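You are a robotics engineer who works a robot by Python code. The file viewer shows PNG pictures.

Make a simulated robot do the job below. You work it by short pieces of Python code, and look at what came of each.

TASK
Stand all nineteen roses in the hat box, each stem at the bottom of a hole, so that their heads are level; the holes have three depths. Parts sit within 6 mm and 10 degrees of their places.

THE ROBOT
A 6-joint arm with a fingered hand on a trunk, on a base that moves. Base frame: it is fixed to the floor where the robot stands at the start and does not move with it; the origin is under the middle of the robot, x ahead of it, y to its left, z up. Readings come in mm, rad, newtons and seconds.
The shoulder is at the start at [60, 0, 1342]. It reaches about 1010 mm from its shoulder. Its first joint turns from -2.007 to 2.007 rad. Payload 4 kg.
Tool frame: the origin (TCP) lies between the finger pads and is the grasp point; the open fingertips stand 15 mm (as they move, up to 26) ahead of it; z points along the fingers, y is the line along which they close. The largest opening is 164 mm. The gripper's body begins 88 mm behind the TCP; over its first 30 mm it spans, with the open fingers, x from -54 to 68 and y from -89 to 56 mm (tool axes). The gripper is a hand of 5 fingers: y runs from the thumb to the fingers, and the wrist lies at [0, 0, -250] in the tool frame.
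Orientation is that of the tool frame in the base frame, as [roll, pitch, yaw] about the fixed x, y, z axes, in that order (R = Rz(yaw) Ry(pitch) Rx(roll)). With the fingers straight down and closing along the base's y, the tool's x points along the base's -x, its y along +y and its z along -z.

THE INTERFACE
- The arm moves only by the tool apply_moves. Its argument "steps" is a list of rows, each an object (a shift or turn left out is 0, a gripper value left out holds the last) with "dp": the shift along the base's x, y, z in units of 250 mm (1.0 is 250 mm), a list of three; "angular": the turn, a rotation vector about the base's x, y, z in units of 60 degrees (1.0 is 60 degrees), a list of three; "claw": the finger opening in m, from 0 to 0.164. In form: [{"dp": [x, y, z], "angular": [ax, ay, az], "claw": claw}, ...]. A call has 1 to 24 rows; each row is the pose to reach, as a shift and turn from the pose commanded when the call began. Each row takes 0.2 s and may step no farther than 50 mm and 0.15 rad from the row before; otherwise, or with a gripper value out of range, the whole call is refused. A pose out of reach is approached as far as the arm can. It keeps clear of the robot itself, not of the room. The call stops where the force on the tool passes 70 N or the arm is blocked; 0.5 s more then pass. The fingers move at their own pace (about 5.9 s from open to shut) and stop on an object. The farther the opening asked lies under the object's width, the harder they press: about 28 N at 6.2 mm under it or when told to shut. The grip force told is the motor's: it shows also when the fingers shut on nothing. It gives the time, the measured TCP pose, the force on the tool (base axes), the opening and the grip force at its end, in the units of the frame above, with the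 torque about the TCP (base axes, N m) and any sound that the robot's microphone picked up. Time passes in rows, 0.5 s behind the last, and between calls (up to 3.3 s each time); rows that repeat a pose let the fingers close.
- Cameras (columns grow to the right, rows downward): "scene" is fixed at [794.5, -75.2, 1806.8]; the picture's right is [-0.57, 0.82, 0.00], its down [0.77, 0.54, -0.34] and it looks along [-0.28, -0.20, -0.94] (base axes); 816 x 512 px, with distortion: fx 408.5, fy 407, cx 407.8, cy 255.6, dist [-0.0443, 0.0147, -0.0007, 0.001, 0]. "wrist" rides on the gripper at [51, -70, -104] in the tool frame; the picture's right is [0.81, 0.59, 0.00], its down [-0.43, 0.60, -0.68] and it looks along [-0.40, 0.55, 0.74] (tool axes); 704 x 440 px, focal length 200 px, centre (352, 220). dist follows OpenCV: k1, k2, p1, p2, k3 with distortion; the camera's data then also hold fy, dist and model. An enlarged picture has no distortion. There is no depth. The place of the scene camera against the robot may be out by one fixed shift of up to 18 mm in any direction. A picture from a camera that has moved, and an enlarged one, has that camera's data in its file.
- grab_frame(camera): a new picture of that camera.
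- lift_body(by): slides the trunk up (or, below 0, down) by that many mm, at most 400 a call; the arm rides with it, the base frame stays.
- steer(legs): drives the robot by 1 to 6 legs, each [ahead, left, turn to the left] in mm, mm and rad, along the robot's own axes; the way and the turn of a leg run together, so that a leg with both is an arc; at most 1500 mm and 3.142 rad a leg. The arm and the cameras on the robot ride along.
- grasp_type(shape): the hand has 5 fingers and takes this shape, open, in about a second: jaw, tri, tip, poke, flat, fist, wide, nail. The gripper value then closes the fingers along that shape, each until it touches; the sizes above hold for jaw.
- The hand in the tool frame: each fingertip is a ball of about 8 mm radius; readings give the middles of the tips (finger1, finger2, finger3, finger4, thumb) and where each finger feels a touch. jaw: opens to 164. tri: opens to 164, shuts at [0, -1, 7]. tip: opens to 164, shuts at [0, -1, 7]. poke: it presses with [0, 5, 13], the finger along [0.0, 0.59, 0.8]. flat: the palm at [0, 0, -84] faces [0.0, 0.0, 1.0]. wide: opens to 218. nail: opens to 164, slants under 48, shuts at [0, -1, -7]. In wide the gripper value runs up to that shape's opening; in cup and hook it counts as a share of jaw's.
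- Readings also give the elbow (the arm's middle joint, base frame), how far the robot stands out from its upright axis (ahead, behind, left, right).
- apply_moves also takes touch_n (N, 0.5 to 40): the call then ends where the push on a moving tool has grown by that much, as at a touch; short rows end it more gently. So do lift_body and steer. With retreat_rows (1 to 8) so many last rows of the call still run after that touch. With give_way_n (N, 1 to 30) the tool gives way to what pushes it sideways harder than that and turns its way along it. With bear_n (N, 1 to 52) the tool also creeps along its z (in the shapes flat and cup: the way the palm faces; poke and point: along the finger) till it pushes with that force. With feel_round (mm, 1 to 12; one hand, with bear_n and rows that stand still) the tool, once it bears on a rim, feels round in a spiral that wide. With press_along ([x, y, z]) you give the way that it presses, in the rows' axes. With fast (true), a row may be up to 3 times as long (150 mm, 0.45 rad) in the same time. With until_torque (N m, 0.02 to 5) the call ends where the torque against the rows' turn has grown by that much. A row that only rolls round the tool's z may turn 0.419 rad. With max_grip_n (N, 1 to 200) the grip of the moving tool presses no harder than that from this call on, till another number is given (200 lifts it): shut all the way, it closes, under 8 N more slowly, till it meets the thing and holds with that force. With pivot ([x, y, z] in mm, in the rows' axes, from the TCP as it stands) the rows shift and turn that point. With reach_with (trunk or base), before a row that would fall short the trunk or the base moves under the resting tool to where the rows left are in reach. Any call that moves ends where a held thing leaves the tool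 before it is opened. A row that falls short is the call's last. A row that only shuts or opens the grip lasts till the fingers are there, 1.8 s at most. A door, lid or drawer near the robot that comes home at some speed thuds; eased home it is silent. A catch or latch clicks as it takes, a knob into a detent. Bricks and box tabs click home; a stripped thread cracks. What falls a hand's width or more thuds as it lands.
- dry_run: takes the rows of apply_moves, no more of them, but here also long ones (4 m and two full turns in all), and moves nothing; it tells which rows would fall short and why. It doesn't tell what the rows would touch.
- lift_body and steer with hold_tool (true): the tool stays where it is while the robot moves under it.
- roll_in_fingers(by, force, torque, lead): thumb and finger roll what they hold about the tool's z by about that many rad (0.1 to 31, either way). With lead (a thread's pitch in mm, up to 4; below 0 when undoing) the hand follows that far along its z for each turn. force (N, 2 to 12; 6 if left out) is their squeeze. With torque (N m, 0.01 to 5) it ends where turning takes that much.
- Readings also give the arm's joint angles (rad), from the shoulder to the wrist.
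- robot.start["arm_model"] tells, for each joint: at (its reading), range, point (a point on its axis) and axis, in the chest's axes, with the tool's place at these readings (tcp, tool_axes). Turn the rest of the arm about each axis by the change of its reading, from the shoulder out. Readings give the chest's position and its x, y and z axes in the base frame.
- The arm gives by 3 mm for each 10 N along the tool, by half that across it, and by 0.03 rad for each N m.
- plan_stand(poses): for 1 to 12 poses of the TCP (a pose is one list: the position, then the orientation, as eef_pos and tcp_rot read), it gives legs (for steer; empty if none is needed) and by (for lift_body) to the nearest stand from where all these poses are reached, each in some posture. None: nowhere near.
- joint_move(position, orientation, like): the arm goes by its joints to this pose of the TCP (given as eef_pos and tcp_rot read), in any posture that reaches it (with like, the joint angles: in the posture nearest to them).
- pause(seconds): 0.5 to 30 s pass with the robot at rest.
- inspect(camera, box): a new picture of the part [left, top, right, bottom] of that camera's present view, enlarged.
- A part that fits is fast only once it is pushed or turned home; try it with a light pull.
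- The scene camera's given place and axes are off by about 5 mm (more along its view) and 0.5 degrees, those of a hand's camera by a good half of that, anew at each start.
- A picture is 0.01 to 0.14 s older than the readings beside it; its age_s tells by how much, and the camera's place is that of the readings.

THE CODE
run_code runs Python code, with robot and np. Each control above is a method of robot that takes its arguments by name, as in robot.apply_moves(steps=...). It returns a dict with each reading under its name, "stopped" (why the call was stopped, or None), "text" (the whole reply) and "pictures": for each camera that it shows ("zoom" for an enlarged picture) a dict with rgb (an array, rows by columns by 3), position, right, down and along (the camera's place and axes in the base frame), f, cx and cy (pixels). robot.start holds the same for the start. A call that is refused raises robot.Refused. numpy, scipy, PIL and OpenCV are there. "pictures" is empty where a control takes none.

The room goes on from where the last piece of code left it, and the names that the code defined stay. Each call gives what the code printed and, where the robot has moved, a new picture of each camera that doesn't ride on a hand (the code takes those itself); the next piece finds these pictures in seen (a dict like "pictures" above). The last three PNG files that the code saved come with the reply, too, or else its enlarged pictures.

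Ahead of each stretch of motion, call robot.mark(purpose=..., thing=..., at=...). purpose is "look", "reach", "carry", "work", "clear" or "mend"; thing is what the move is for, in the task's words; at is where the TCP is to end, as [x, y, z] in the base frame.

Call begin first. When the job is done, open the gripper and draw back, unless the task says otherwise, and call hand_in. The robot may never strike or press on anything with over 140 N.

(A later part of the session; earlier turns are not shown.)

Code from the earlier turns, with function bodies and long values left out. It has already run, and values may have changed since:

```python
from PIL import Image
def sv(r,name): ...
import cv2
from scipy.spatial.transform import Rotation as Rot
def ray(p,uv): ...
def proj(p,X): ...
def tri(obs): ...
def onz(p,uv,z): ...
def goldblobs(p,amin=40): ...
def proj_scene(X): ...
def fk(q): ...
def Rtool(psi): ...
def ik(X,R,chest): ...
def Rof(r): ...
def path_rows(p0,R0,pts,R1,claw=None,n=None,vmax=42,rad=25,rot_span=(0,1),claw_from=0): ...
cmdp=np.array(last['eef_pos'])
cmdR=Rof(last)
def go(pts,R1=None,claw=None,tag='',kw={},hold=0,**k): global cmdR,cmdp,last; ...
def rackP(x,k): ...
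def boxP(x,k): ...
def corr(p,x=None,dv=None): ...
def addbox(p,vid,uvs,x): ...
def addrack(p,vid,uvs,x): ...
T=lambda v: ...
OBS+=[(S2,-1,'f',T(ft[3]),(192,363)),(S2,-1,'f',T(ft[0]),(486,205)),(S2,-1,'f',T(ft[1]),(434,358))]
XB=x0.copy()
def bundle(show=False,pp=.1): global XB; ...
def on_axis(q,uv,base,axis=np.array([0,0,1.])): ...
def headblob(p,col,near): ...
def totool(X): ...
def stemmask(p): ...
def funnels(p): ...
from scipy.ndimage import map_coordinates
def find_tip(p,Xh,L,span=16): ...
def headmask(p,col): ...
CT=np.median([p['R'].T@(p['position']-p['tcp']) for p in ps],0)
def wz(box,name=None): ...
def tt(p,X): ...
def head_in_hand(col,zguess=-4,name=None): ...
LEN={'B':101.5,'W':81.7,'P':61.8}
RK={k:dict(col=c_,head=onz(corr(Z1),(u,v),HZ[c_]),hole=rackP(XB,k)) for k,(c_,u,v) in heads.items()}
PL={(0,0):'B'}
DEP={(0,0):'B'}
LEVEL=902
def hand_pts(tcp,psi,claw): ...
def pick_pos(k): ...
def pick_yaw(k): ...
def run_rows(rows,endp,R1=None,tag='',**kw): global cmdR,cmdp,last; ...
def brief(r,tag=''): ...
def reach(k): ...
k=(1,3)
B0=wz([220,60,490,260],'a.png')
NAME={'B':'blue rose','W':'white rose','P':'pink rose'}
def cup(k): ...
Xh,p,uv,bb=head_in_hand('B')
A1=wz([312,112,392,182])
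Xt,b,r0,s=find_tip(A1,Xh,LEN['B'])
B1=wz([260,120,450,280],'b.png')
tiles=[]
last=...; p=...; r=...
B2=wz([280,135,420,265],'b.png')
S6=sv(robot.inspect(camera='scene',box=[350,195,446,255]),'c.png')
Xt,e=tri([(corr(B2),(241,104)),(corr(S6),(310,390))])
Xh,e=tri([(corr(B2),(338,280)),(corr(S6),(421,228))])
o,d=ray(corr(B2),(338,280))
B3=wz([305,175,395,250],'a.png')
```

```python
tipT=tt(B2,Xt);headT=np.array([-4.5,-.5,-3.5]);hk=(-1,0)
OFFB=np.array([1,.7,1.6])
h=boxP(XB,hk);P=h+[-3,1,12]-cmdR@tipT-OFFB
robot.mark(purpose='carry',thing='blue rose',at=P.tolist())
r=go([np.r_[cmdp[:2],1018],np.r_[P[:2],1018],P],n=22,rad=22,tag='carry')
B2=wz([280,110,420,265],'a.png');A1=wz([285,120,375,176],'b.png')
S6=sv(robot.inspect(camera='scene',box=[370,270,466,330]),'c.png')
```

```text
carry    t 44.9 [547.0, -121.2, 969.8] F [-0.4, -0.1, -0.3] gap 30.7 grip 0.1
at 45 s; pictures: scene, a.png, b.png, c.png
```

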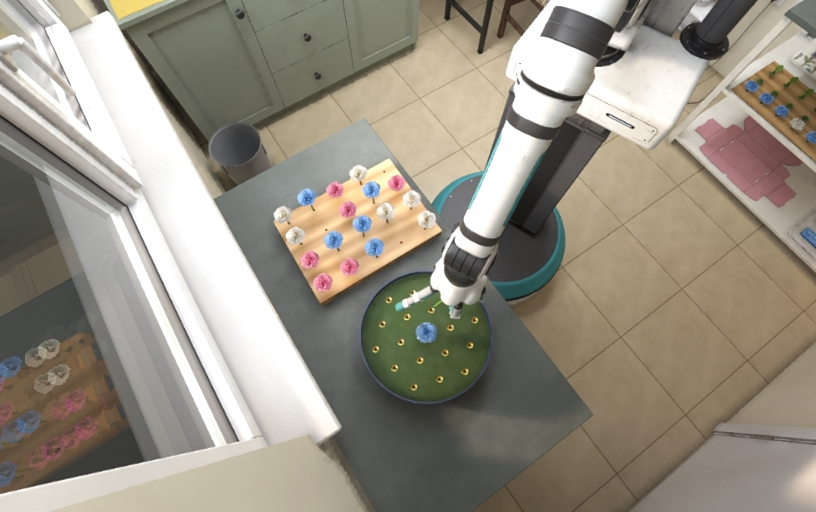

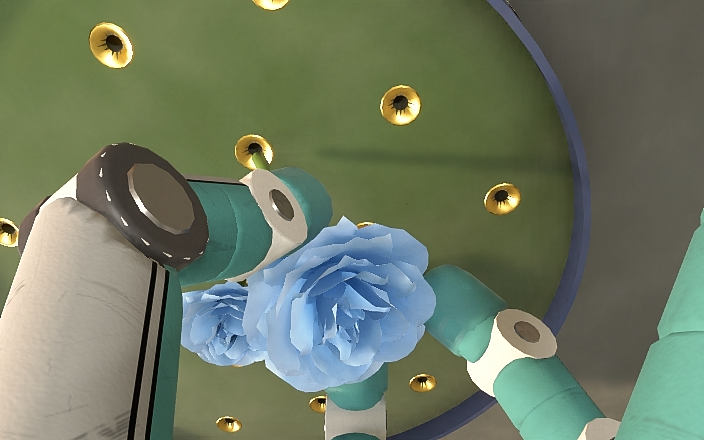

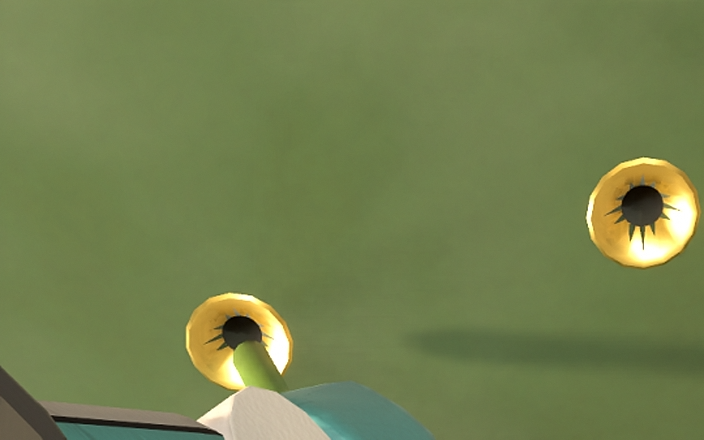

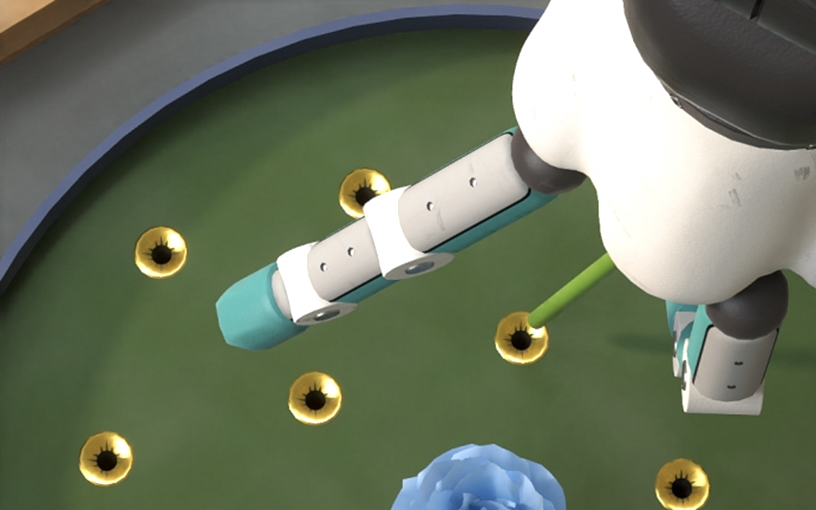

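```python
Xt,e=tri([(corr(A1),(251,358)),(corr(S6),(537,319.5))]);Xm,e2=tri([(corr(A1),(241.5,334)),(corr(S6),(521,340.5))]);print(Xt,e,tt(A1,Xt),Xm,e2,Xm-Xt)
P=cmdp+Xm-Xt+[0,0,-1.5]
robot.mark(purpose='carry',thing='blue rose',at=P.tolist())
r=go([P+[-1,.8,5],P],n=5,rad=3,tag='set')
B2=wz([280,110,420,265],'a.png');A1=wz([285,120,375,176],'b.png')
S6=sv(robot.inspect(camera='scene',box=[400,285,464,325]),'c.png')
```

```text
[ 577.71 -143.61  876.39] [0.1, 0.1] [-38.15 -10.87  92.82] [ 582.21 -144.96  862.99] [0.0, 0.0] [  4.5   -1.35 -13.4 ]
set      t 46.2 [552.4, -121.3, 955.6] F [-0.7, -0.2, 0.7] gap 30.7 grip 0.0
at 46 s; pictures: scene, a.png, b.png, c.png
```

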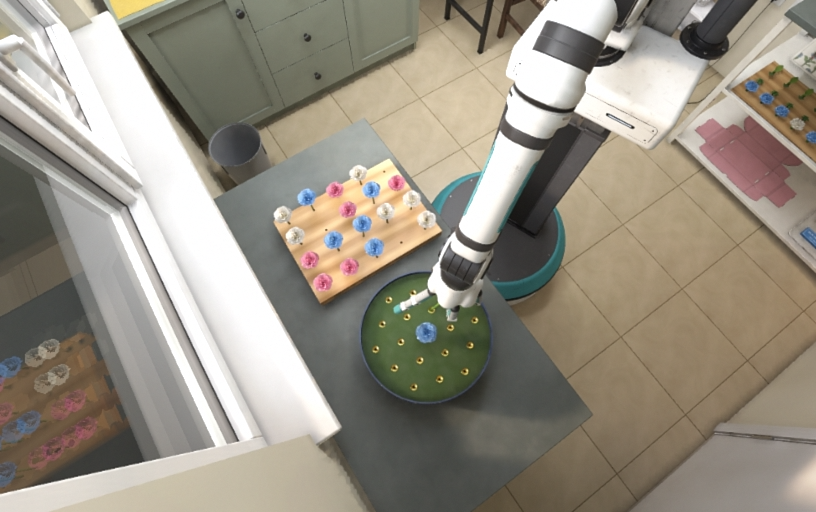

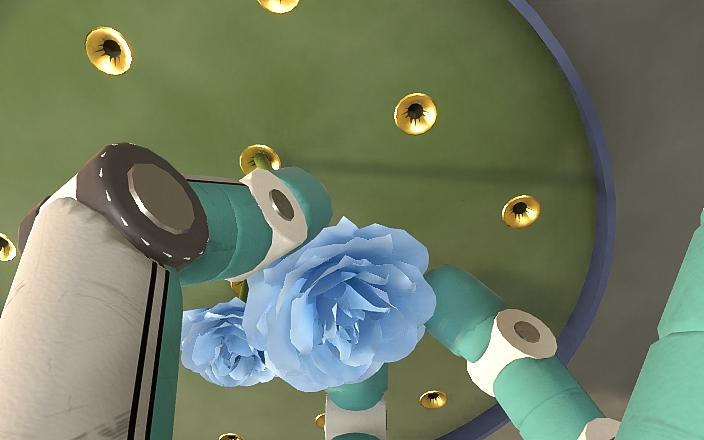

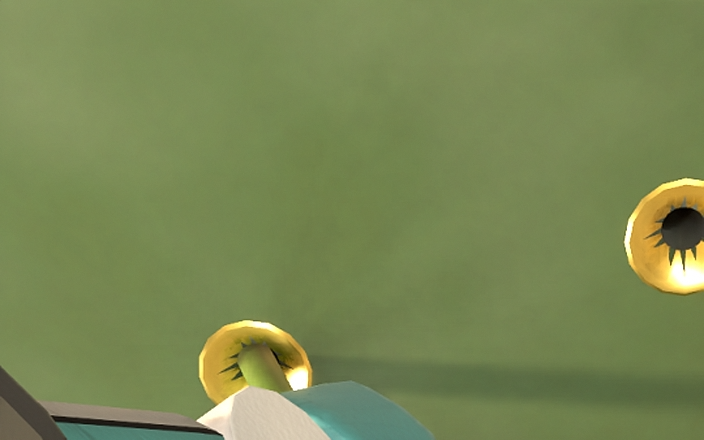

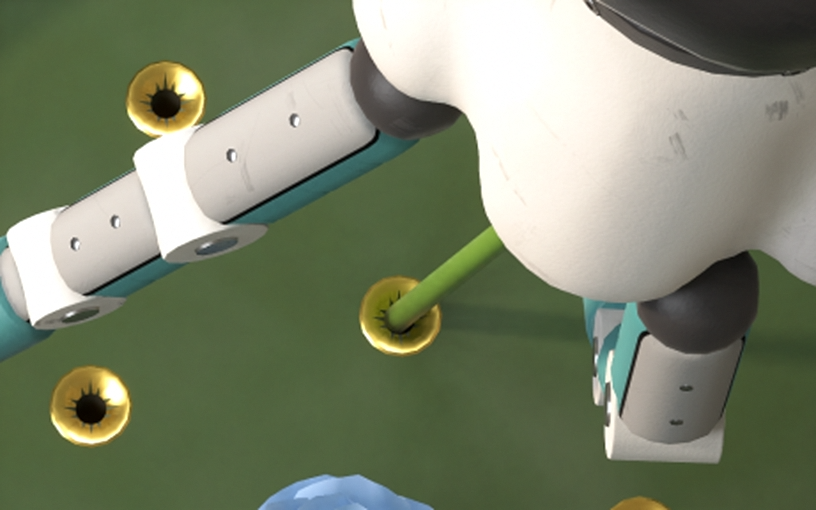

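```python
P=np.r_[h[:2]-[.6,.3],cmdp[2]-7]
robot.mark(purpose='carry',thing='blue rose',at=P.tolist())
r=go([cmdp+(P-cmdp)*[.15,.15,.3],P+[0,0,3],P],n=9,rad=3,tag='upright')
B2=wz([280,110,420,265],'a.png');A1=wz([312,122,392,172],'b.png')
```

```text
upright  t 48.3 [582.2, -145.4, 947.0] F [0.1, 0.4, 0.6] gap 30.7 grip 0.1
at 48 s; pictures: scene, a.png, b.png
```

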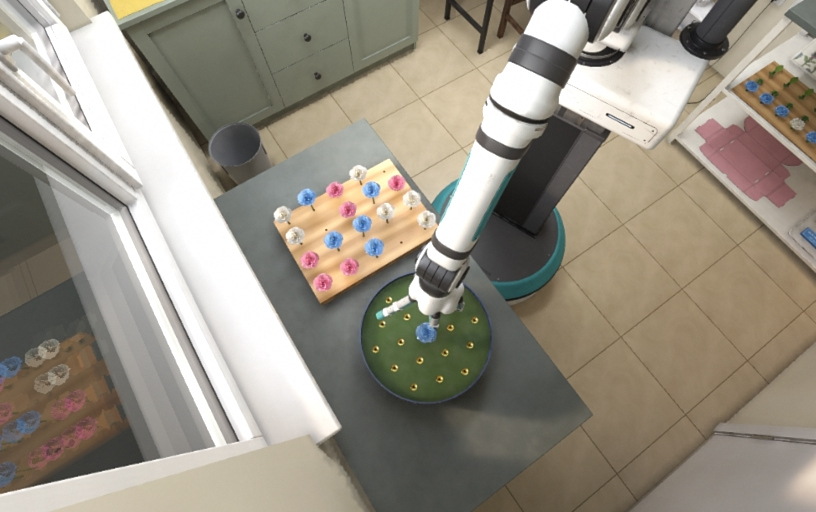

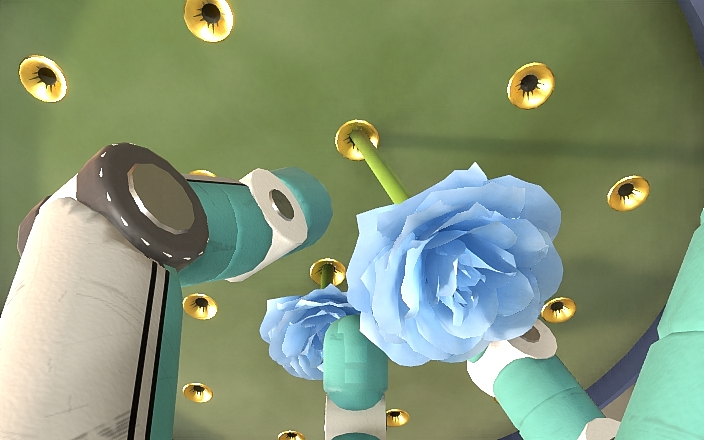

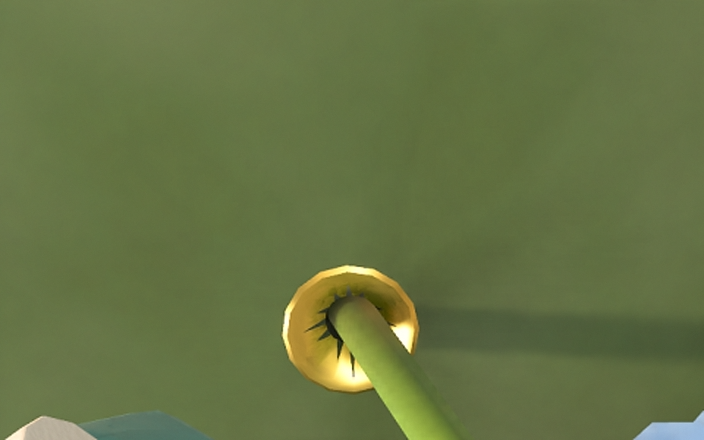

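```python
B2=wz([300,130,460,270],'a.png');A1=wz([325,140,405,190],'b.png')
S6=sv(robot.inspect(camera='scene',box=[390,268,486,328]),'c.png')
uv,bb=headblob(B2,'B',(400,270));print(uv,bb,B2['f'])
o,d=ray(corr(B2),uv)
for t in range(116,138,3): X=o+t*d;print(t,tt(B2,X),X,'dist to mouth',round(np.linalg.norm(X-Xm),1),'width',round(bb[2]/B2['f']*((X-o)@B2['along'])*(d@B2['along']),1),proj(corr(S6),X))
```

```text
[335.12 246.8 ] (156, 120, 335, 238) 629.2
116 [ 19.5   -4.86 -15.26] [ 562.51 -142.1   962.16] dist to mouth 101.1 width 60.8 [424.33 215.01]
119 [ 18.67  -3.13 -12.95] [ 563.9  -140.81  959.83] dist to mouth 98.6 width 62.3 [424.95 224.51]
122 [ 17.84  -1.41 -10.64] [ 565.29 -139.52  957.51] dist to mouth 96.2 width 63.9 [425.58 233.98]
125 [17.01  0.31 -8.33] [ 566.68 -138.22  955.19] dist to mouth 93.7 width 65.5 [426.2  243.42]
128 [16.18  2.03 -6.02] [ 568.07 -136.93  952.87] dist to mouth 91.3 width 67.1 [426.82 252.82]
131 [15.35  3.76 -3.71] [ 569.46 -135.63  950.55] dist to mouth 89.0 width 68.6 [427.44 262.19]
134 [14.51  5.48 -1.39] [ 570.86 -134.34  948.22] dist to mouth 86.6 width 70.2 [428.06 271.53]
137 [13.68  7.2   0.92] [ 572.25 -133.05  945.9 ] dist to mouth 84.4 width 71.8 [428.67 280.84]
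at 48 s; pictures: a.png, b.png, c.png
```

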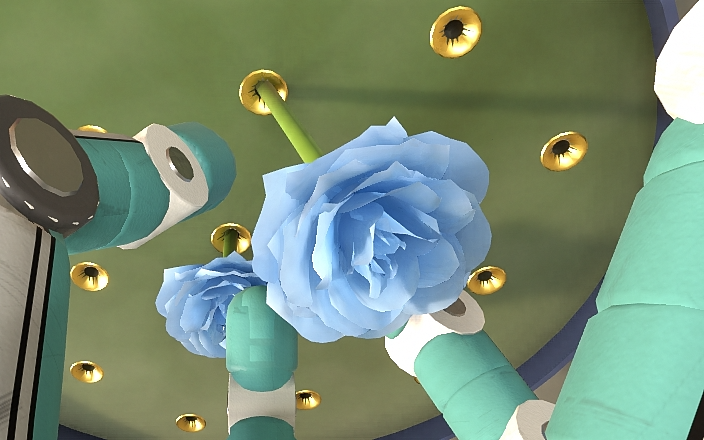

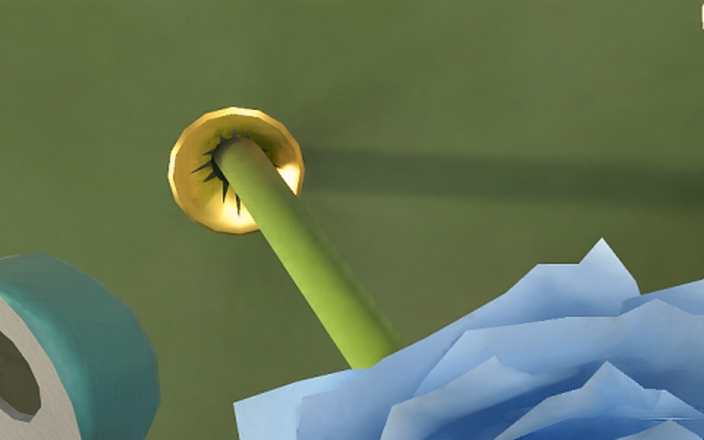

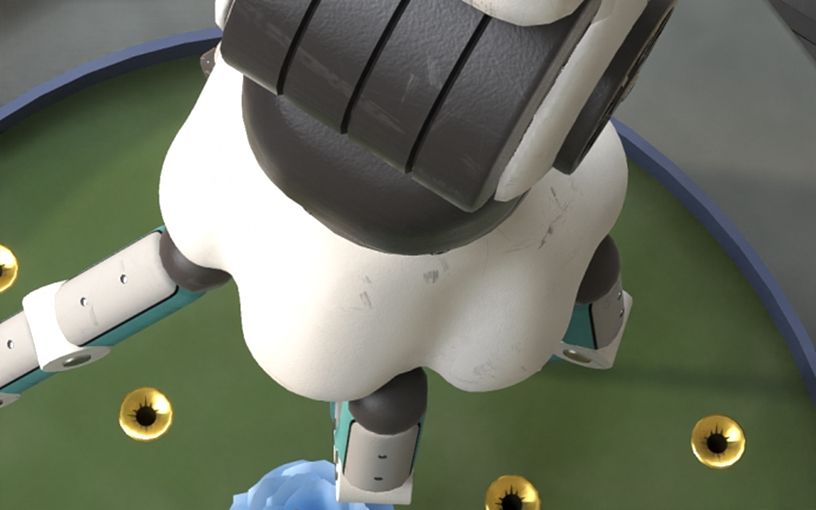

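```python
o,d=ray(corr(B2),(372,233))
# same head, same side seen, in the cup before: 300 px wide? use B3
q=corr(B3);Xc=B3['tcp']+B3['R']@headT;wref=(526-126)/q['f']*((Xc-q['position'])@q['along']);print('ref width',wref)
for t in range(110,130,2): X=o+t*d;print(t,tt(B2,X),X,'dist to mouth',round(np.linalg.norm(X-Xm),1),'width',round((492-252)/B2['f']*((X-o)@B2['along'])*(d@B2['along']),1))
print(last['fingertips'],B2['tcp'],onz(corr(A1),(236,170),XB[21]))
```

```text
ref width 46.16113399368156
110 [ 27.61  -6.6  -19.1 ] [ 554.35 -140.76  966.03] dist to mouth 106.8 width 40.5
112 [ 27.17  -5.43 -17.55] [ 555.18 -139.82  964.47] dist to mouth 105.1 width 41.2
114 [ 26.73  -4.25 -15.99] [ 556.01 -138.89  962.91] dist to mouth 103.5 width 42.0
116 [ 26.3   -3.07 -14.43] [ 556.84 -137.95  961.35] dist to mouth 101.8 width 42.7
118 [ 25.86  -1.89 -12.88] [ 557.67 -137.02  959.79] dist to mouth 100.2 width 43.4
120 [ 25.42  -0.71 -11.32] [ 558.5  -136.08  958.23] dist to mouth 98.5 width 44.2
122 [24.99  0.47 -9.77] [ 559.32 -135.15  956.66] dist to mouth 96.9 width 44.9
124 [24.55  1.65 -8.21] [ 560.15 -134.22  955.1 ] dist to mouth 95.3 width 45.6
126 [24.11  2.83 -6.66] [ 560.98 -133.28  953.54] dist to mouth 93.7 width 46.4
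128 [23.68  4.01 -5.1 ] [ 561.81 -132.35  951.98] dist to mouth 92.2 width 47.1
[[113.3, -37.0, -10.5], [14.0, 19.2, 7.2], [-13.8, 19.6, 6.9], [-111.3, -35.9, -9.5], [-0.6, -22.3, 6.9]] [ 582.35 -144.75  946.79] [ 582.62 -144.67  865.74]
at 48 s; pictures: none, as the robot has not moved
```

```python
Xh=o+124*d;P=cmdp+np.r_[(Xh-B2['tcp'])[:2],0]
robot.mark(purpose='mend',thing='blue rose',at=P.tolist())
ty=cmdR[:,1]
r=go([cmdp+(P-cmdp)*.35-ty*2.5,P],n=5,rad=8,tag='recentre')
B2=wz([280,110,420,265],'a.png')
```

```text
recentre t 49.6 [559.6, -134.2, 946.8] F [-0.2, -0.6, 0.1] gap 30.7 grip 0.0
at 50 s; pictures: scene, a.png
```

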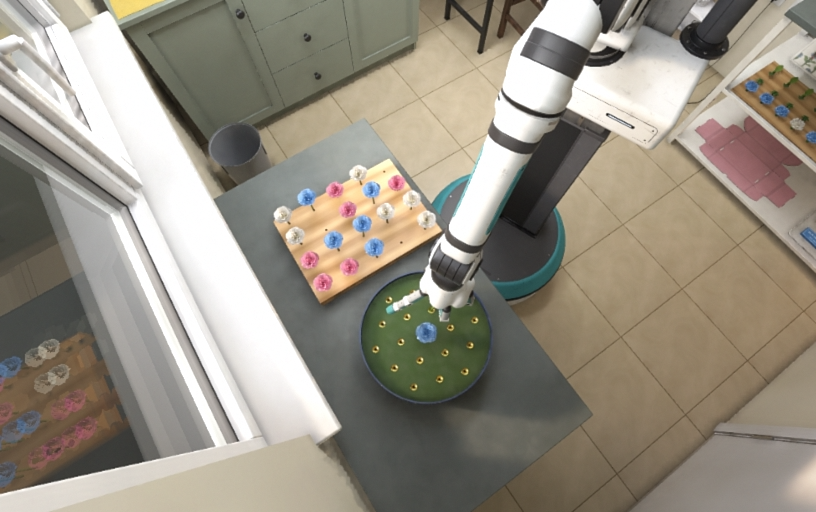

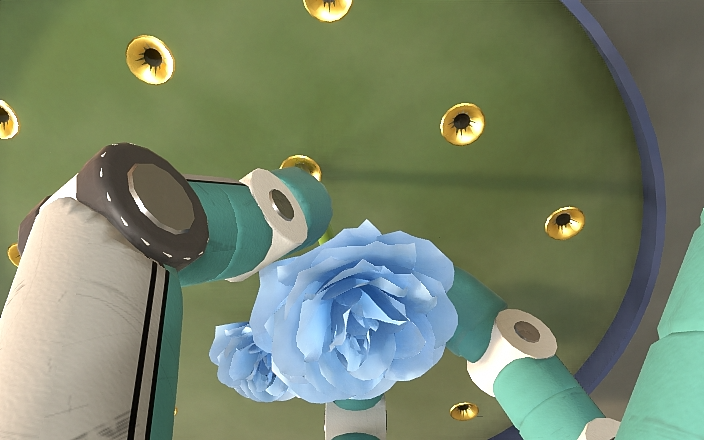

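```python
robot.mark(purpose='mend',thing='blue rose',at=[h[0],h[1],947])
r=go([cmdp+[0,0,-1]],Rtool(62),n=16,tag='turn')
B2=wz([280,90,420,265],'a.png')
P=np.r_[h[:2]-[.6,.3]+[2,-1],cmdp[2]+2.5]
r=go([P],n=8,tag='upright')
B2=wz([280,90,420,265],'b.png')
```

```text
turn     t 53.1 [559.8, -133.6, 945.6] F [-0.3, 0.3, 0.5] gap 30.7 grip 0.0 
upright  t 55.1 [583.6, -145.6, 948.1] F [-0.1, 0.5, -0.5] gap 30.7 grip 0.1
at 55 s; pictures: scene, a.png, b.png
```

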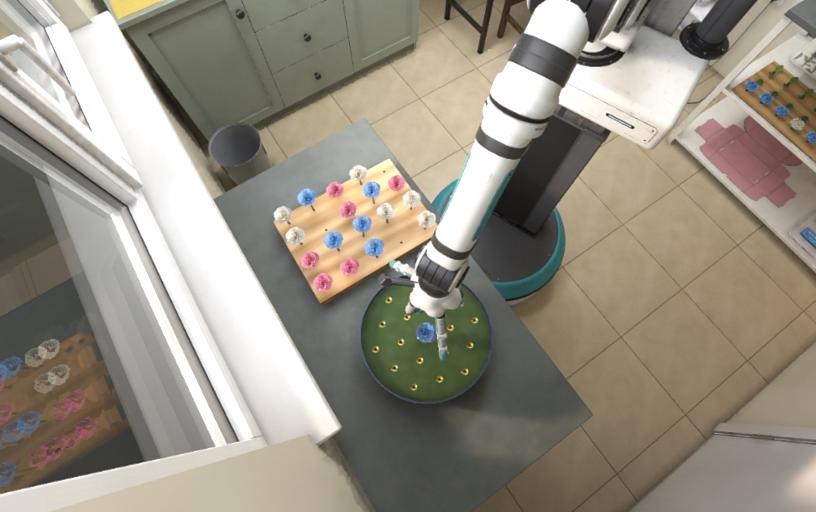

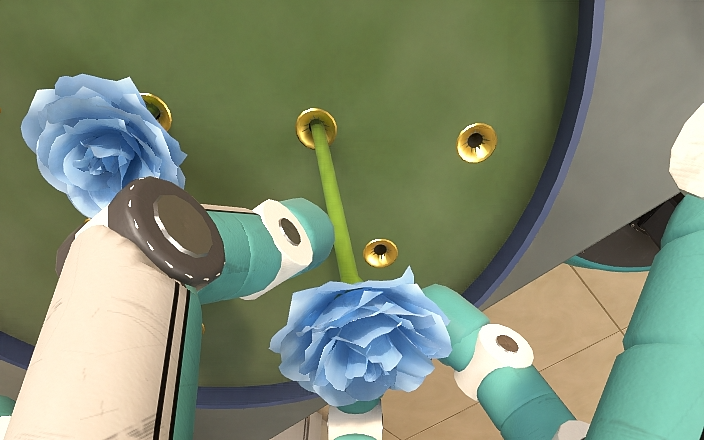

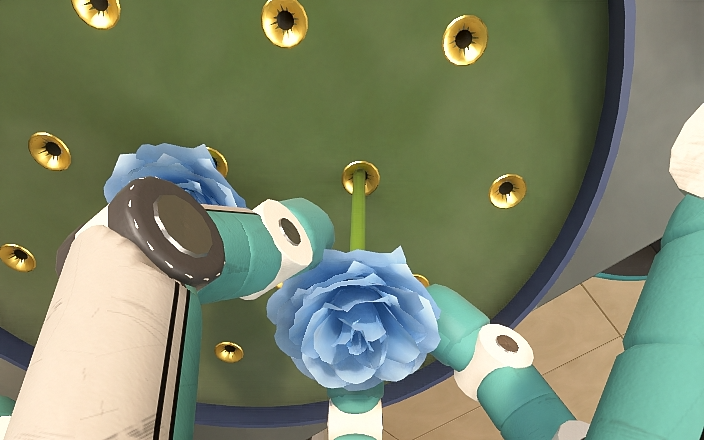

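```python
HB=[270,120,434,310]
def cup_uv(p,z=-3.6): return proj(corr(p),p['tcp']+p['R']@[0,0,z])
def track(ref,p,uv0=None):
    uv0=cup_uv(ref) if uv0 is None else uv0;u,v=int(round(uv0[0])),int(round(uv0[1]))
    hp=lambda im:(lambda g:g-cv2.GaussianBlur(g,(0,0),10))(cv2.cvtColor(im,cv2.COLOR_RGB2GRAY).astype(np.float32))
    a,b=hp(ref['rgb']),hp(p['rgb']);best=(-1,)
    x0,y0=u-100,v-80;sub=b[y0:,x0:u+100]
    for s in (1,1.05,1.1,1.16,1.22,1.28):
        for asp in (1,.9):
            t=cv2.resize(a[v-36:v+37,u-46:u+47],None,fx=s,fy=s*asp);m=cv2.matchTemplate(sub,t,cv2.TM_CCOEFF_NORMED);_,sc,_,loc=cv2.minMaxLoc(m)
            if sc>best[0]: best=(sc,s,np.array([x0+loc[0]+(t.shape[1]-1)/2,y0+loc[1]+(t.shape[0]-1)/2]))
    X=on_axis(corr(p),best[2],p['tcp'],p['R'][:,2]);return X,tt(p,X),round(best[0],2),best[1]
def sink(hk,col):
    global REF
    h=boxP(XB,hk);P=np.r_[cmdp[:2]+np.clip((h-REF['tcp'])[:2],-3,3)*.8,cmdp[2]+910.5-REF['tcp'][2]]
    robot.mark(purpose='carry',thing=NAME[col],at=P.tolist())
    run_rows(path_rows(cmdp,cmdR,[P],None,n=max(3,int(np.sqrt(abs(P[2]-cmdp[2]))*.8))),P,tag='sink')
    p=wz(HB);X,xt,sc,s=track(REF,p);print('   hole',hk,'head',X,'in tool',xt,'match',sc,'scale',s);return X,xt,sc,p
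REF=wz(HB);X,xt,sc,p=sink(hk,'B')
Image.fromarray(np.hstack([REF['rgb'][:,150:550],p['rgb'][:,150:550]])).save('a.png')
```

```text
sink     t 56.4 [581.6, -145.9, 910.7] F [-0.5, -0.4, -0.2] gap 30.7 grip 0.1 
   hole (-1, 0) head [ 585.43 -144.77  943.42] in tool [ -3.3   -2.63 -31.87] match 0.6 scale 1.22
at 56 s; pictures: scene, a.png
```

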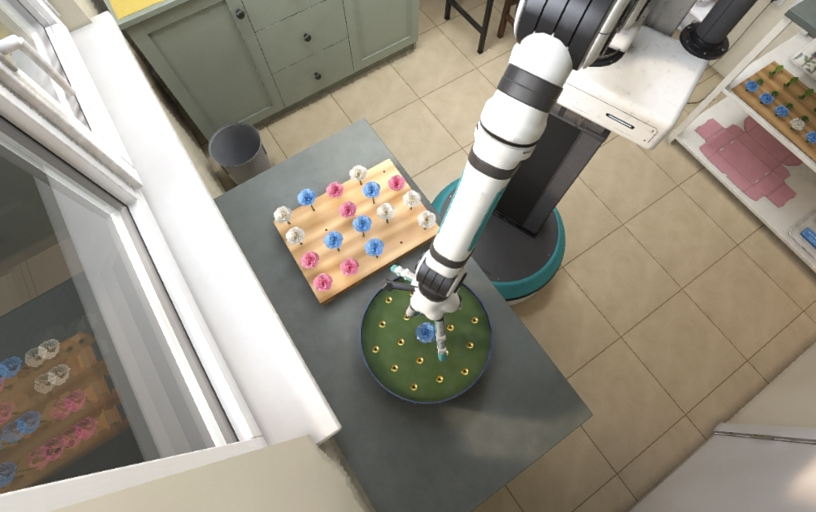

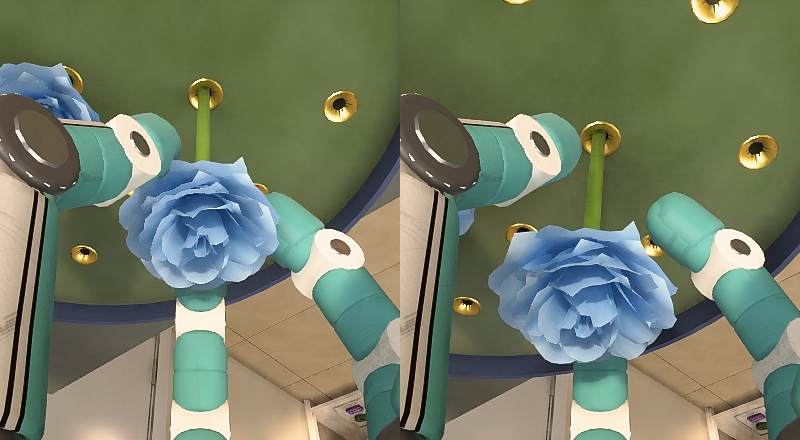

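```python
DEP[(-1,0)]='P';LEN={'B':102.,'W':82.3,'P':62.4};CUPZ=-3.6
def fit_funnel(p,hk):
    q=corr(p);im=p['rgb'].astype(np.float32);hsv=cv2.cvtColor(p['rgb'],cv2.COLOR_RGB2HSV).astype(int)
    gold=(((im[...,0]>im[...,1]+2)&(im[...,0]>im[...,2]+35)&(im[...,1]>im[...,2]+20))|(im[...,:2].min(-1)>215)).astype(np.float32)
    foam=((hsv[...,0]>30)&(hsv[...,0]<62)).astype(np.float32)
    gold,foam=[cv2.GaussianBlur(m,(0,0),2) for m in (gold,foam)]
    t=np.linspace(0,6.283,48,endpoint=False);u=np.stack([np.cos(t),np.sin(t),0*t],1);gr=np.arange(-4,4.01,.1)
    O=np.stack([*np.meshgrid(gr,gr),np.zeros((len(gr),len(gr)))],-1).reshape(-1,1,3)+boxP(XB,hk)
    smp=lambda m,X:(lambda P:map_coordinates(m,[P[...,1],P[...,0]],order=1))(proj(q,X))
    s=(smp(gold,O+7.3*u)*smp(foam,O+7.9*u)).mean(1);i=s.argmax();return O[i,0],float(s[i])
def seg_dist(a,b,c):
    t=np.clip((c-a)@(b-a)/max((b-a)@(b-a),1e-9),0,1);return np.linalg.norm(a+t*(b-a)-c)
def hover_pos(hk,col,R):
    cam=R@CT;cd=cam[:2]/np.linalg.norm(cam[:2]);tz=LEN[col]+CUPZ;h=boxP(XB,hk)
    return np.r_[h[:2]+cd*9*87/(104+tz),863.2+9+tz]
def look_tip(hk,col):
    global AIM
    v={'B':146,'W':152,'P':160}[col];p=wz([308,v-28,396,v+27]);Xh=p['tcp']+p['R']@[0,0,CUPZ]
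    Xt,b,r0,s=find_tip(p,Xh,LEN[col],span=20);F,fs=fit_funnel(p,hk);tT=tt(p,Xt);tilt=np.degrees(np.arcsin(np.hypot(*tT[:2])*.88/LEN[col]))
    im=p['rgb'].copy();cv2.circle(im,tuple(np.round(b).astype(int).tolist()),int(r0),(255,0,0),1)
    cv2.polylines(im,[np.round(proj(corr(p),F+7.6*np.array([[np.cos(t),np.sin(t),0] for t in np.linspace(0,6.283,40)]))).astype(np.int32)],True,(0,0,255),1)
    AIM=dict(p=p,Xt=Xt,b=b,s=s,F=F,fs=fs,tT=tT,tilt=tilt,im=im,hk=hk,col=col)
    print('   aim',hk,'tip in tool',tT,'tilt',round(tilt,1),'score',round(s,2),'funnel off',(F-boxP(XB,hk))[:2],round(fs,2),'tip->mouth',F-[0,0,2.5]-Xt);return AIM
def next_hole(hk0,zhead,p,Xs,hk1,col):
    # re-centre under the standing head, lift it out, hover over the next hole
    Xh=onz(corr(p),proj(corr(p),Xs),zhead);off=cmdp-(p['tcp']+np.array(last['eef_pos']))/2;h0=boxP(XB,hk0);h1=boxP(XB,hk1)
    e=(Xh-p['tcp'])[:2];print('   head off centre',e,'lean',(Xh-h0)[:2])
    c=cmdp[:2]+e;ze=zhead+CUPZ+off[2];H=hover_pos(hk1,col,cmdR)+off;zt=H[2]+5
    if any(seg_dist(h0[:2],h1[:2],boxP(XB,k)[:2])<40 for k in PL): zt=922+LEN[col]+CUPZ
    pts=[np.r_[c,max(ze-7,cmdp[2]+.3)],np.r_[c,ze+4],np.r_[h0[:2]+off[:2],ze+16],np.r_[h0[:2]+off[:2],zt],np.r_[H[:2],zt],H]
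    robot.mark(purpose='carry',thing=NAME[col],at=H.tolist())
    run_rows(timed_rows(cmdp,pts,[14,5,10,25,35,12]),H,tag='next')
def timed_rows(p0,pts,steps,R1=None,rot_seg=None,rad=6):
    # rows along a rounded polyline, at most steps[i] mm a row on leg i, with eased speed changes
    P=[np.array(p0,float)]+[np.array(p,float) for p in pts];D=[P[0]];V=[steps[0]];G=[0]
    rads=[rad]*len(P) if np.isscalar(rad) else [0]+list(rad)
    def line(a,b,v,gi):
        for t in np.linspace(0,1,max(2,int(np.linalg.norm(b-a)*2)))[1:]: D.append(a+(b-a)*t);V.append(v);G.append(gi)
    for i in range(1,len(P)-1):
        a,b,c_=P[i-1],P[i],P[i+1];la,lc=max(np.linalg.norm(a-b),1e-6),max(np.linalg.norm(c_-b),1e-6)
        A_=b+(a-b)/la*min(rads[i],la*.45);C_=b+(c_-b)/lc*min(rads[i],lc*.45);line(D[-1],A_,steps[i-1],i-1)
        for t in np.linspace(0,1,16)[1:]: D.append((1-t)**2*A_+2*t*(1-t)*b+t*t*C_);V.append(steps[i-1] if t<.5 else steps[i]);G.append(i-1 if t<.5 else i)
    line(D[-1],P[-1],steps[-1],len(P)-2);D=np.array(D);V=np.array(V,float);G=np.array(G);ds=np.maximum(np.linalg.norm(np.diff(D,axis=0),axis=1),1e-6);acc=11
    V[0]=2;V[-1]=1
    for i in range(1,len(V)): V[i]=min(V[i],np.sqrt(V[i-1]**2+2*acc*ds[i-1]))
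    for i in range(len(V)-2,-1,-1): V[i]=min(V[i],np.sqrt(V[i+1]**2+2*acc*ds[i]))
    T_=np.r_[0,np.cumsum(ds/(V[1:]+V[:-1])*2)];n=int(min(24,np.ceil(T_[-1])));rows=[]
    rv=Rot.from_matrix(R1@cmdR.T).as_rotvec() if R1 is not None else np.zeros(3)
    for k in range(1,n+1):
        t=T_[-1]*k/n;p=np.array([np.interp(t,T_,D[:,j]) for j in range(3)]);w=0
        if R1 is not None: ts=T_[G==rot_seg];w=np.clip((t-ts[0])/(ts[-1]-ts[0]),0,1)
        rows.append({'dp':((p-P[0])/250).tolist(),'angular':(rv*w/np.radians(60)).tolist()})
    return rows
uv,bb=headblob(p,'B',(338,292));print(uv,bb,proj(corr(p),X),tt(p,onz(corr(p),uv,941.6)),tt(p,onz(corr(p),proj(corr(p),X),941.6)),p['tcp'])
uv0,bb0=headblob(REF,'B',(350,225));print(uv0,bb0,cup_uv(REF))
```

```text
[333.87 292.21] (238, 224, 189, 140) [335.  296.5] [ -3.89  -2.39 -30.06] [ -4.66  -0.92 -30.07] [ 581.62 -146.56  911.54]
[350.29 223.84] (269, 160, 160, 130) [352.18 220.8 ]
at 56 s; pictures: none, as the robot has not moved
```

```python
def standing_head(p,Xs,zhead):
    dr=ray(corr(p),cup_uv(p))[1]*6;return onz(corr(p),proj(corr(p),Xs),zhead-dr[2])+dr
Xs=standing_head(p,X,941.6);print(tt(p,Xs))
hk=(-1,-1);next_hole((-1,0),941.6,p,Xs,hk,'B')
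a=look_tip(hk,'B');Image.fromarray(np.hstack([a['im'][:,150:550],wz(HB)['rgb'][:,150:550]])).save('a.png')
```

```text
[ -3.56  -2.   -30.06]
   head off centre [3.38 2.32] lean [3.   1.19]
next     t 59.1 [574.2, -207.2, 970.3] F [-0.4, 0.8, -0.4] gap 30.7 grip 0.1 
   aim (-1, -1) tip in tool [ 0.21  1.78 98.38] tilt 0.9 score 2.38 funnel off [-1.8  1.8] 0.59 tip->mouth [-1.42  4.43 -9.47]
at 59 s; pictures: scene, a.png
```

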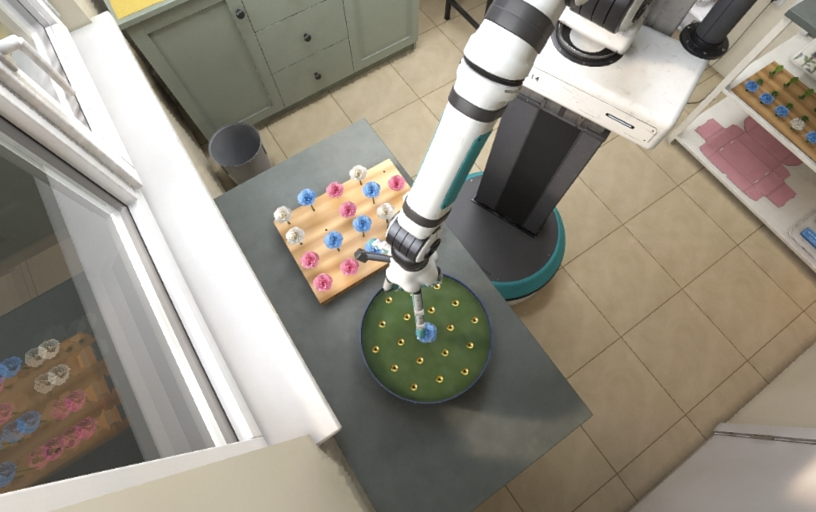

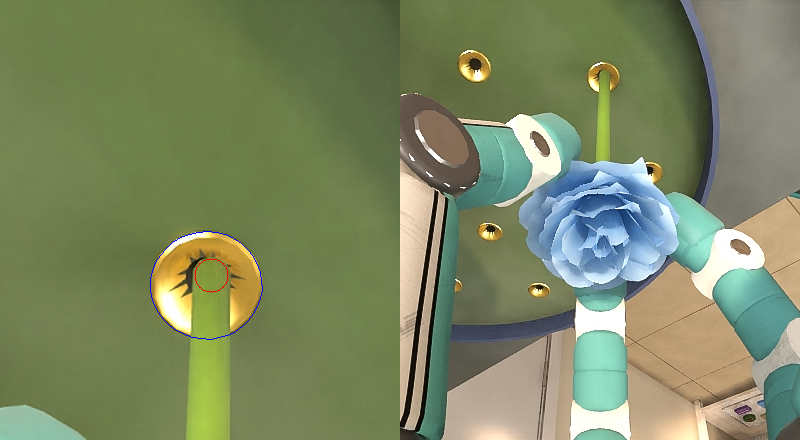

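```python
XB_old=XB.copy()
pw=wz([220,10,500,230])
for pp,vid in ((pw,6),(B2,7)):
    for k_,uv in funnels(pp).items():
        e=onz(corr(pp),uv,XB[21])-boxP(XB,k_);print(vid,k_,e);OBS.append((pp,vid,'b',k_,tuple(uv)))
for k_,uv in funnels(B0).items():
    e=onz(corr(B0),uv,XB[21])-boxP(XB,k_);print(8,k_,e);OBS.append((B0,8,'b',k_,tuple(uv)))
OBS.append((B1,9,'r',(1,3),(343,52.5)))
bundle(True)
pc=wz(HB);uv0,bb0=headblob(pc,'B',(350,225));print(uv0,bb0,cup_uv(pc),tt(pc,on_axis(corr(pc),uv0,pc['tcp'],pc['R'][:,2])))
a=look_tip(hk,'B')
```

```text
6 (-2, 0) [ 0.06 -0.13  0.  ]
6 (-1, -1) [-1.39  1.34  0.  ]
6 (-1, 1) [-1.3   1.37  0.  ]
6 (0, -2) [-1.5  1.6  0. ]
6 (0, -1) [-1.42  1.55  0.  ]
6 (1, -2) [-1.45  1.54  0.  ]
6 (1, -1) [-1.43  1.56  0.  ]
6 (1, 0) [-1.48  1.33  0.  ]
6 (1, 1) [-1.48  1.39  0.  ]
7 (-2, 0) [0.99 1.55 0.  ]
7 (-1, -1) [0.88 1.83 0.  ]
7 (-1, 0) [0.75 1.46 0.  ]
7 (-1, 2) [0.53 1.22 0.  ]
7 (1, 0) [0.18 1.61 0.  ]
8 (-1, 0) [1.52 0.24 0.  ]
8 (-1, 1) [1.6  0.25 0.  ]
8 (0, -1) [1.69 0.17 0.  ]
8 (0, 1) [1.59 0.25 0.  ]
8 (0, 2) [1.73 0.16 0.  ]
8 (1, -1) [2.26 0.49 0.  ]
8 (2, -1) [2.06 0.19 0.  ]
scene [-6.98  5.29  5.25  0.14  0.17  0.57] wrist [ 0.29 -1.02 -2.06  0.18  0.05 -0.02  0.15] 
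rack [ 312.26 -478.88  810.61  -22.92   75.01   70.04] box [ 637.61 -123.63  865.64   20.79   59.96   -0.11] rms 0.34389043684317977 65.26742167322402
[[-1.    0.34  0.07 -0.02 -0.06 -0.09]
 [-0.13  0.28  0.32  0.02 -0.03  0.07]
 [ 0.85 -0.05 -0.19 -0.01 -0.02  0.04]
 [ 0.38  0.4  -0.36  0.05 -0.01 -0.01]
 [-0.15  0.21 -0.01  0.02  0.02  0.01]
 [ 0.34 -0.17  0.09 -0.   -0.03 -0.05]
 [ 0.76 -0.05  0.27 -0.01 -0.01 -0.03]
 [-0.7  -0.23  0.38 -0.01  0.06 -0.01]
 [-0.75  0.01 -0.32  0.02  0.08  0.01]
 [-0.28 -0.73 -0.2  -0.07  0.04 -0.01]]
[350.52 224.28] (269, 160, 160, 130) [350.7 222.8] [-0.04 -0.03 -4.26]
   aim (-1, -1) tip in tool [ 1.15  1.33 98.39] tilt 0.9 score 2.35 funnel off [-1.4  0.3] 0.58 tip->mouth [-1.4   4.47 -9.57]
at 59 s; pictures: 161_zoom.png, 162_zoom.png, 163_zoom.png
```

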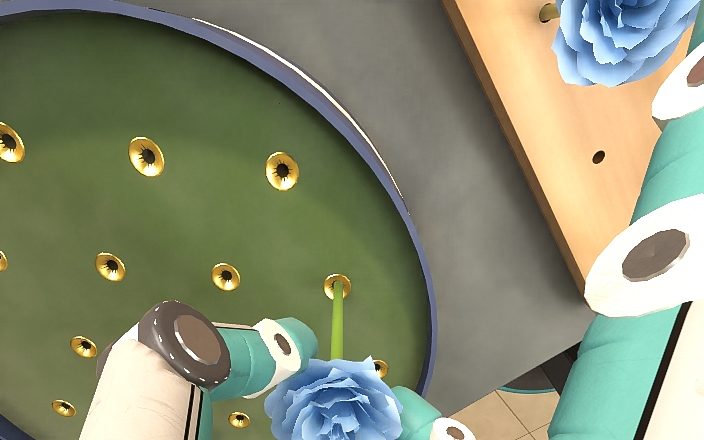

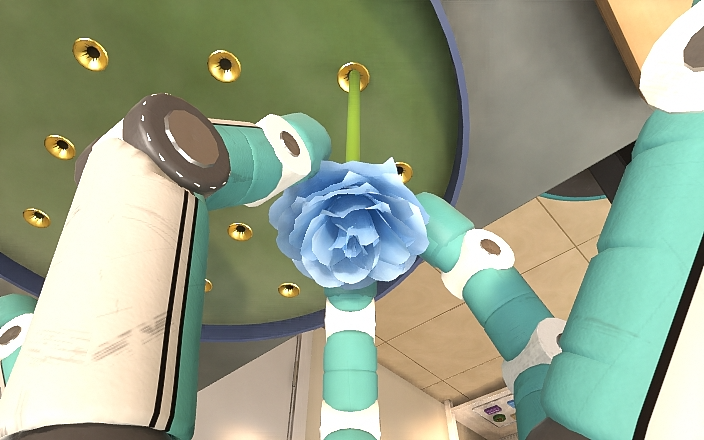

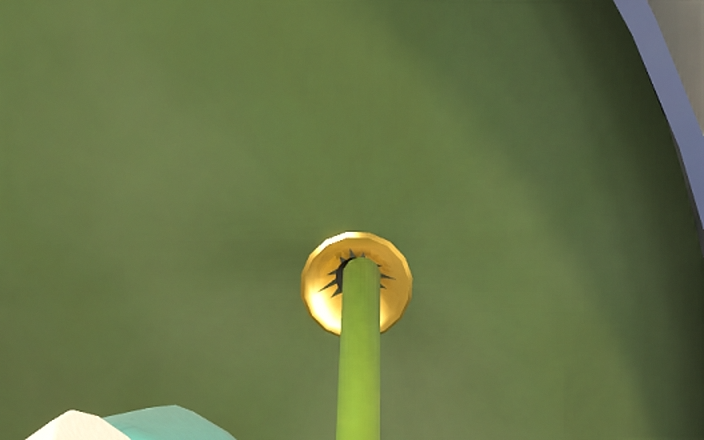

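```python
CUPZ=-4.1;SHOTS=[]
def shot(im): SHOTS.append(cv2.resize(im[:,170:530],(270,330),interpolation=cv2.INTER_AREA))
def sheet(name='a.png',w=5):
    s=SHOTS+[np.zeros_like(SHOTS[0])]*((-len(SHOTS))%w if len(SHOTS)>w else 0)
    Image.fromarray(np.vstack([np.hstack(s[i:i+w]) for i in range(0,len(s),w)])).save(name);SHOTS.clear()
def feed(a,maxtilt=9):
    global REF
    shot(a['im']);col=a['col']
    assert a['s']>1.5 and a['fs']>.3 and a['tilt']<maxtilt,'check the aim'
    REF=wz(HB);p=a['p'];mouth=a['F']-[0,0,2.5];d=ray(corr(p),a['b'])[1];sh_=mouth-a['Xt']
    P1=cmdp+sh_-d*4;P2=cmdp+sh_+d*1;up=(cmdp+a['F']-p['tcp'])[:2];lat=np.linalg.norm(up-P2[:2])
    P3=P2-[0,0,2];P4=np.r_[up,P2[2]-4];P5=np.r_[up,P2[2]-10.5]
    robot.mark(purpose='carry',thing=NAME[col],at=P5.tolist())
    run_rows(timed_rows(cmdp,[P1,P2,P3,P4,P5],[5,3,3,4,6],rad=1.5),P5,tag='feed')
    p=wz(HB);X,xt,sc,s=track(REF,p);print('   in cup',xt,sc,s)
    if not(xt[2]>CUPZ-4 and np.hypot(*xt[:2])<4 and sc>.5): shot(p['rgb']);raise RuntimeError('stem did not slide in')
    REF=p
def probe(a):
    global ST
    feed(a);hk,col=a['hk'],a['col'];X,xt,sc,p=sink(hk,col);shot(p['rgb'])
    order='BWP';n=0 if xt[2]>CUPZ-2.5 else 1 if 917.5<X[2]<929 else 2 if 934<X[2]<950 else None
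    assert n is not None and sc>.42,'depth unclear'
    DEP[hk]=order[order.index(col)+n];zh=LEVEL+19.8*n;print('   =>',hk,DEP[hk])
    ST=dict(hk=hk,zh=zh,p=p,Xs=standing_head(p,X,zh),col=col);return n
def sink(hk,col):
    h=boxP(XB,hk);P=np.r_[cmdp[:2],cmdp[2]+909-(REF['tcp'][2]+last['eef_pos'][2])/2]
    robot.mark(purpose='carry',thing=NAME[col],at=P.tolist())
    run_rows(path_rows(cmdp,cmdR,[P],None,n=max(3,int(np.sqrt(abs(P[2]-cmdp[2]))*.8))),P,tag='sink')
    p=wz(HB);X,xt,sc,s=track(REF,p);print('   hole',hk,'head',X,'in tool',xt,'match',sc,'scale',s);return X,xt,sc,p
try: probe(a)
finally: sheet()
```

```text
feed     t 60.6 [570.9, -203.5, 948.1] F [-0.3, -0.7, -0.6] gap 30.7 grip 0.0 
   in cup [ 0.07  0.05 -3.7 ] 0.89 1
sink     t 62.2 [570.5, -205.4, 911.6] F [-0.8, -0.2, 1.3] gap 30.7 grip 0.1 
   hole (-1, -1) head [ 569.4  -203.31  921.66] in tool [  0.87   0.62 -11.7 ] match 0.83 scale 1.05
   => (-1, -1) W
at 62 s; pictures: scene, a.png
```

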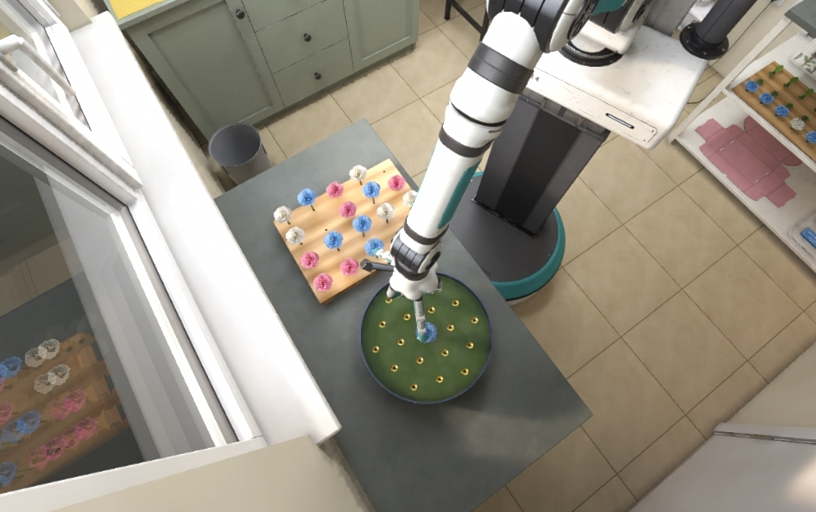

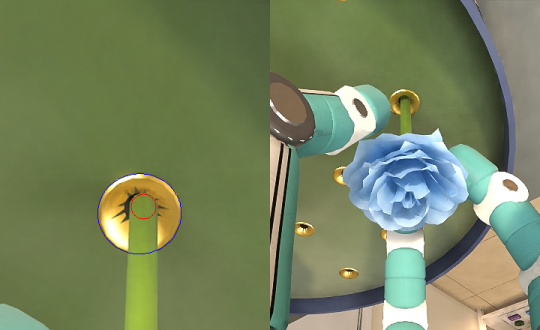

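```python
def onward(hk1):
    next_hole(ST['hk'],ST['zh'],ST['p'],ST['Xs'],hk1,ST['col']);return probe(look_tip(hk1,ST['col']))
try: onward((-2,0))
finally: sheet()
```

```text
head off centre [-0.77 -0.87] lean [-2.34  0.4 ]
next     t 64.4 [527.0, -169.7, 968.0] F [0.0, 0.0, 0.4] gap 30.7 grip 0.1 
   aim (-2, 0) tip in tool [-0.45 -2.12 97.87] tilt 1.1 score 2.4 funnel off [0.1 0.2] 0.59 tip->mouth [-4.8   4.3  -7.48]
feed     t 65.9 [526.6, -166.9, 950.2] F [0.0, 0.3, 0.0] gap 30.7 grip 0.1 
   in cup [ 0.07  0.05 -3.7 ] 0.95 1
sink     t 67.2 [525.5, -166.1, 908.2] F [0.0, -0.1, 0.9] gap 30.7 grip 0.1 
   hole (-2, 0) head [ 525.59 -165.71  911.99] in tool [ 0.07  0.05 -3.7 ] match 0.93 scale 1
   => (-2, 0) B
at 67 s; pictures: scene, a.png
```

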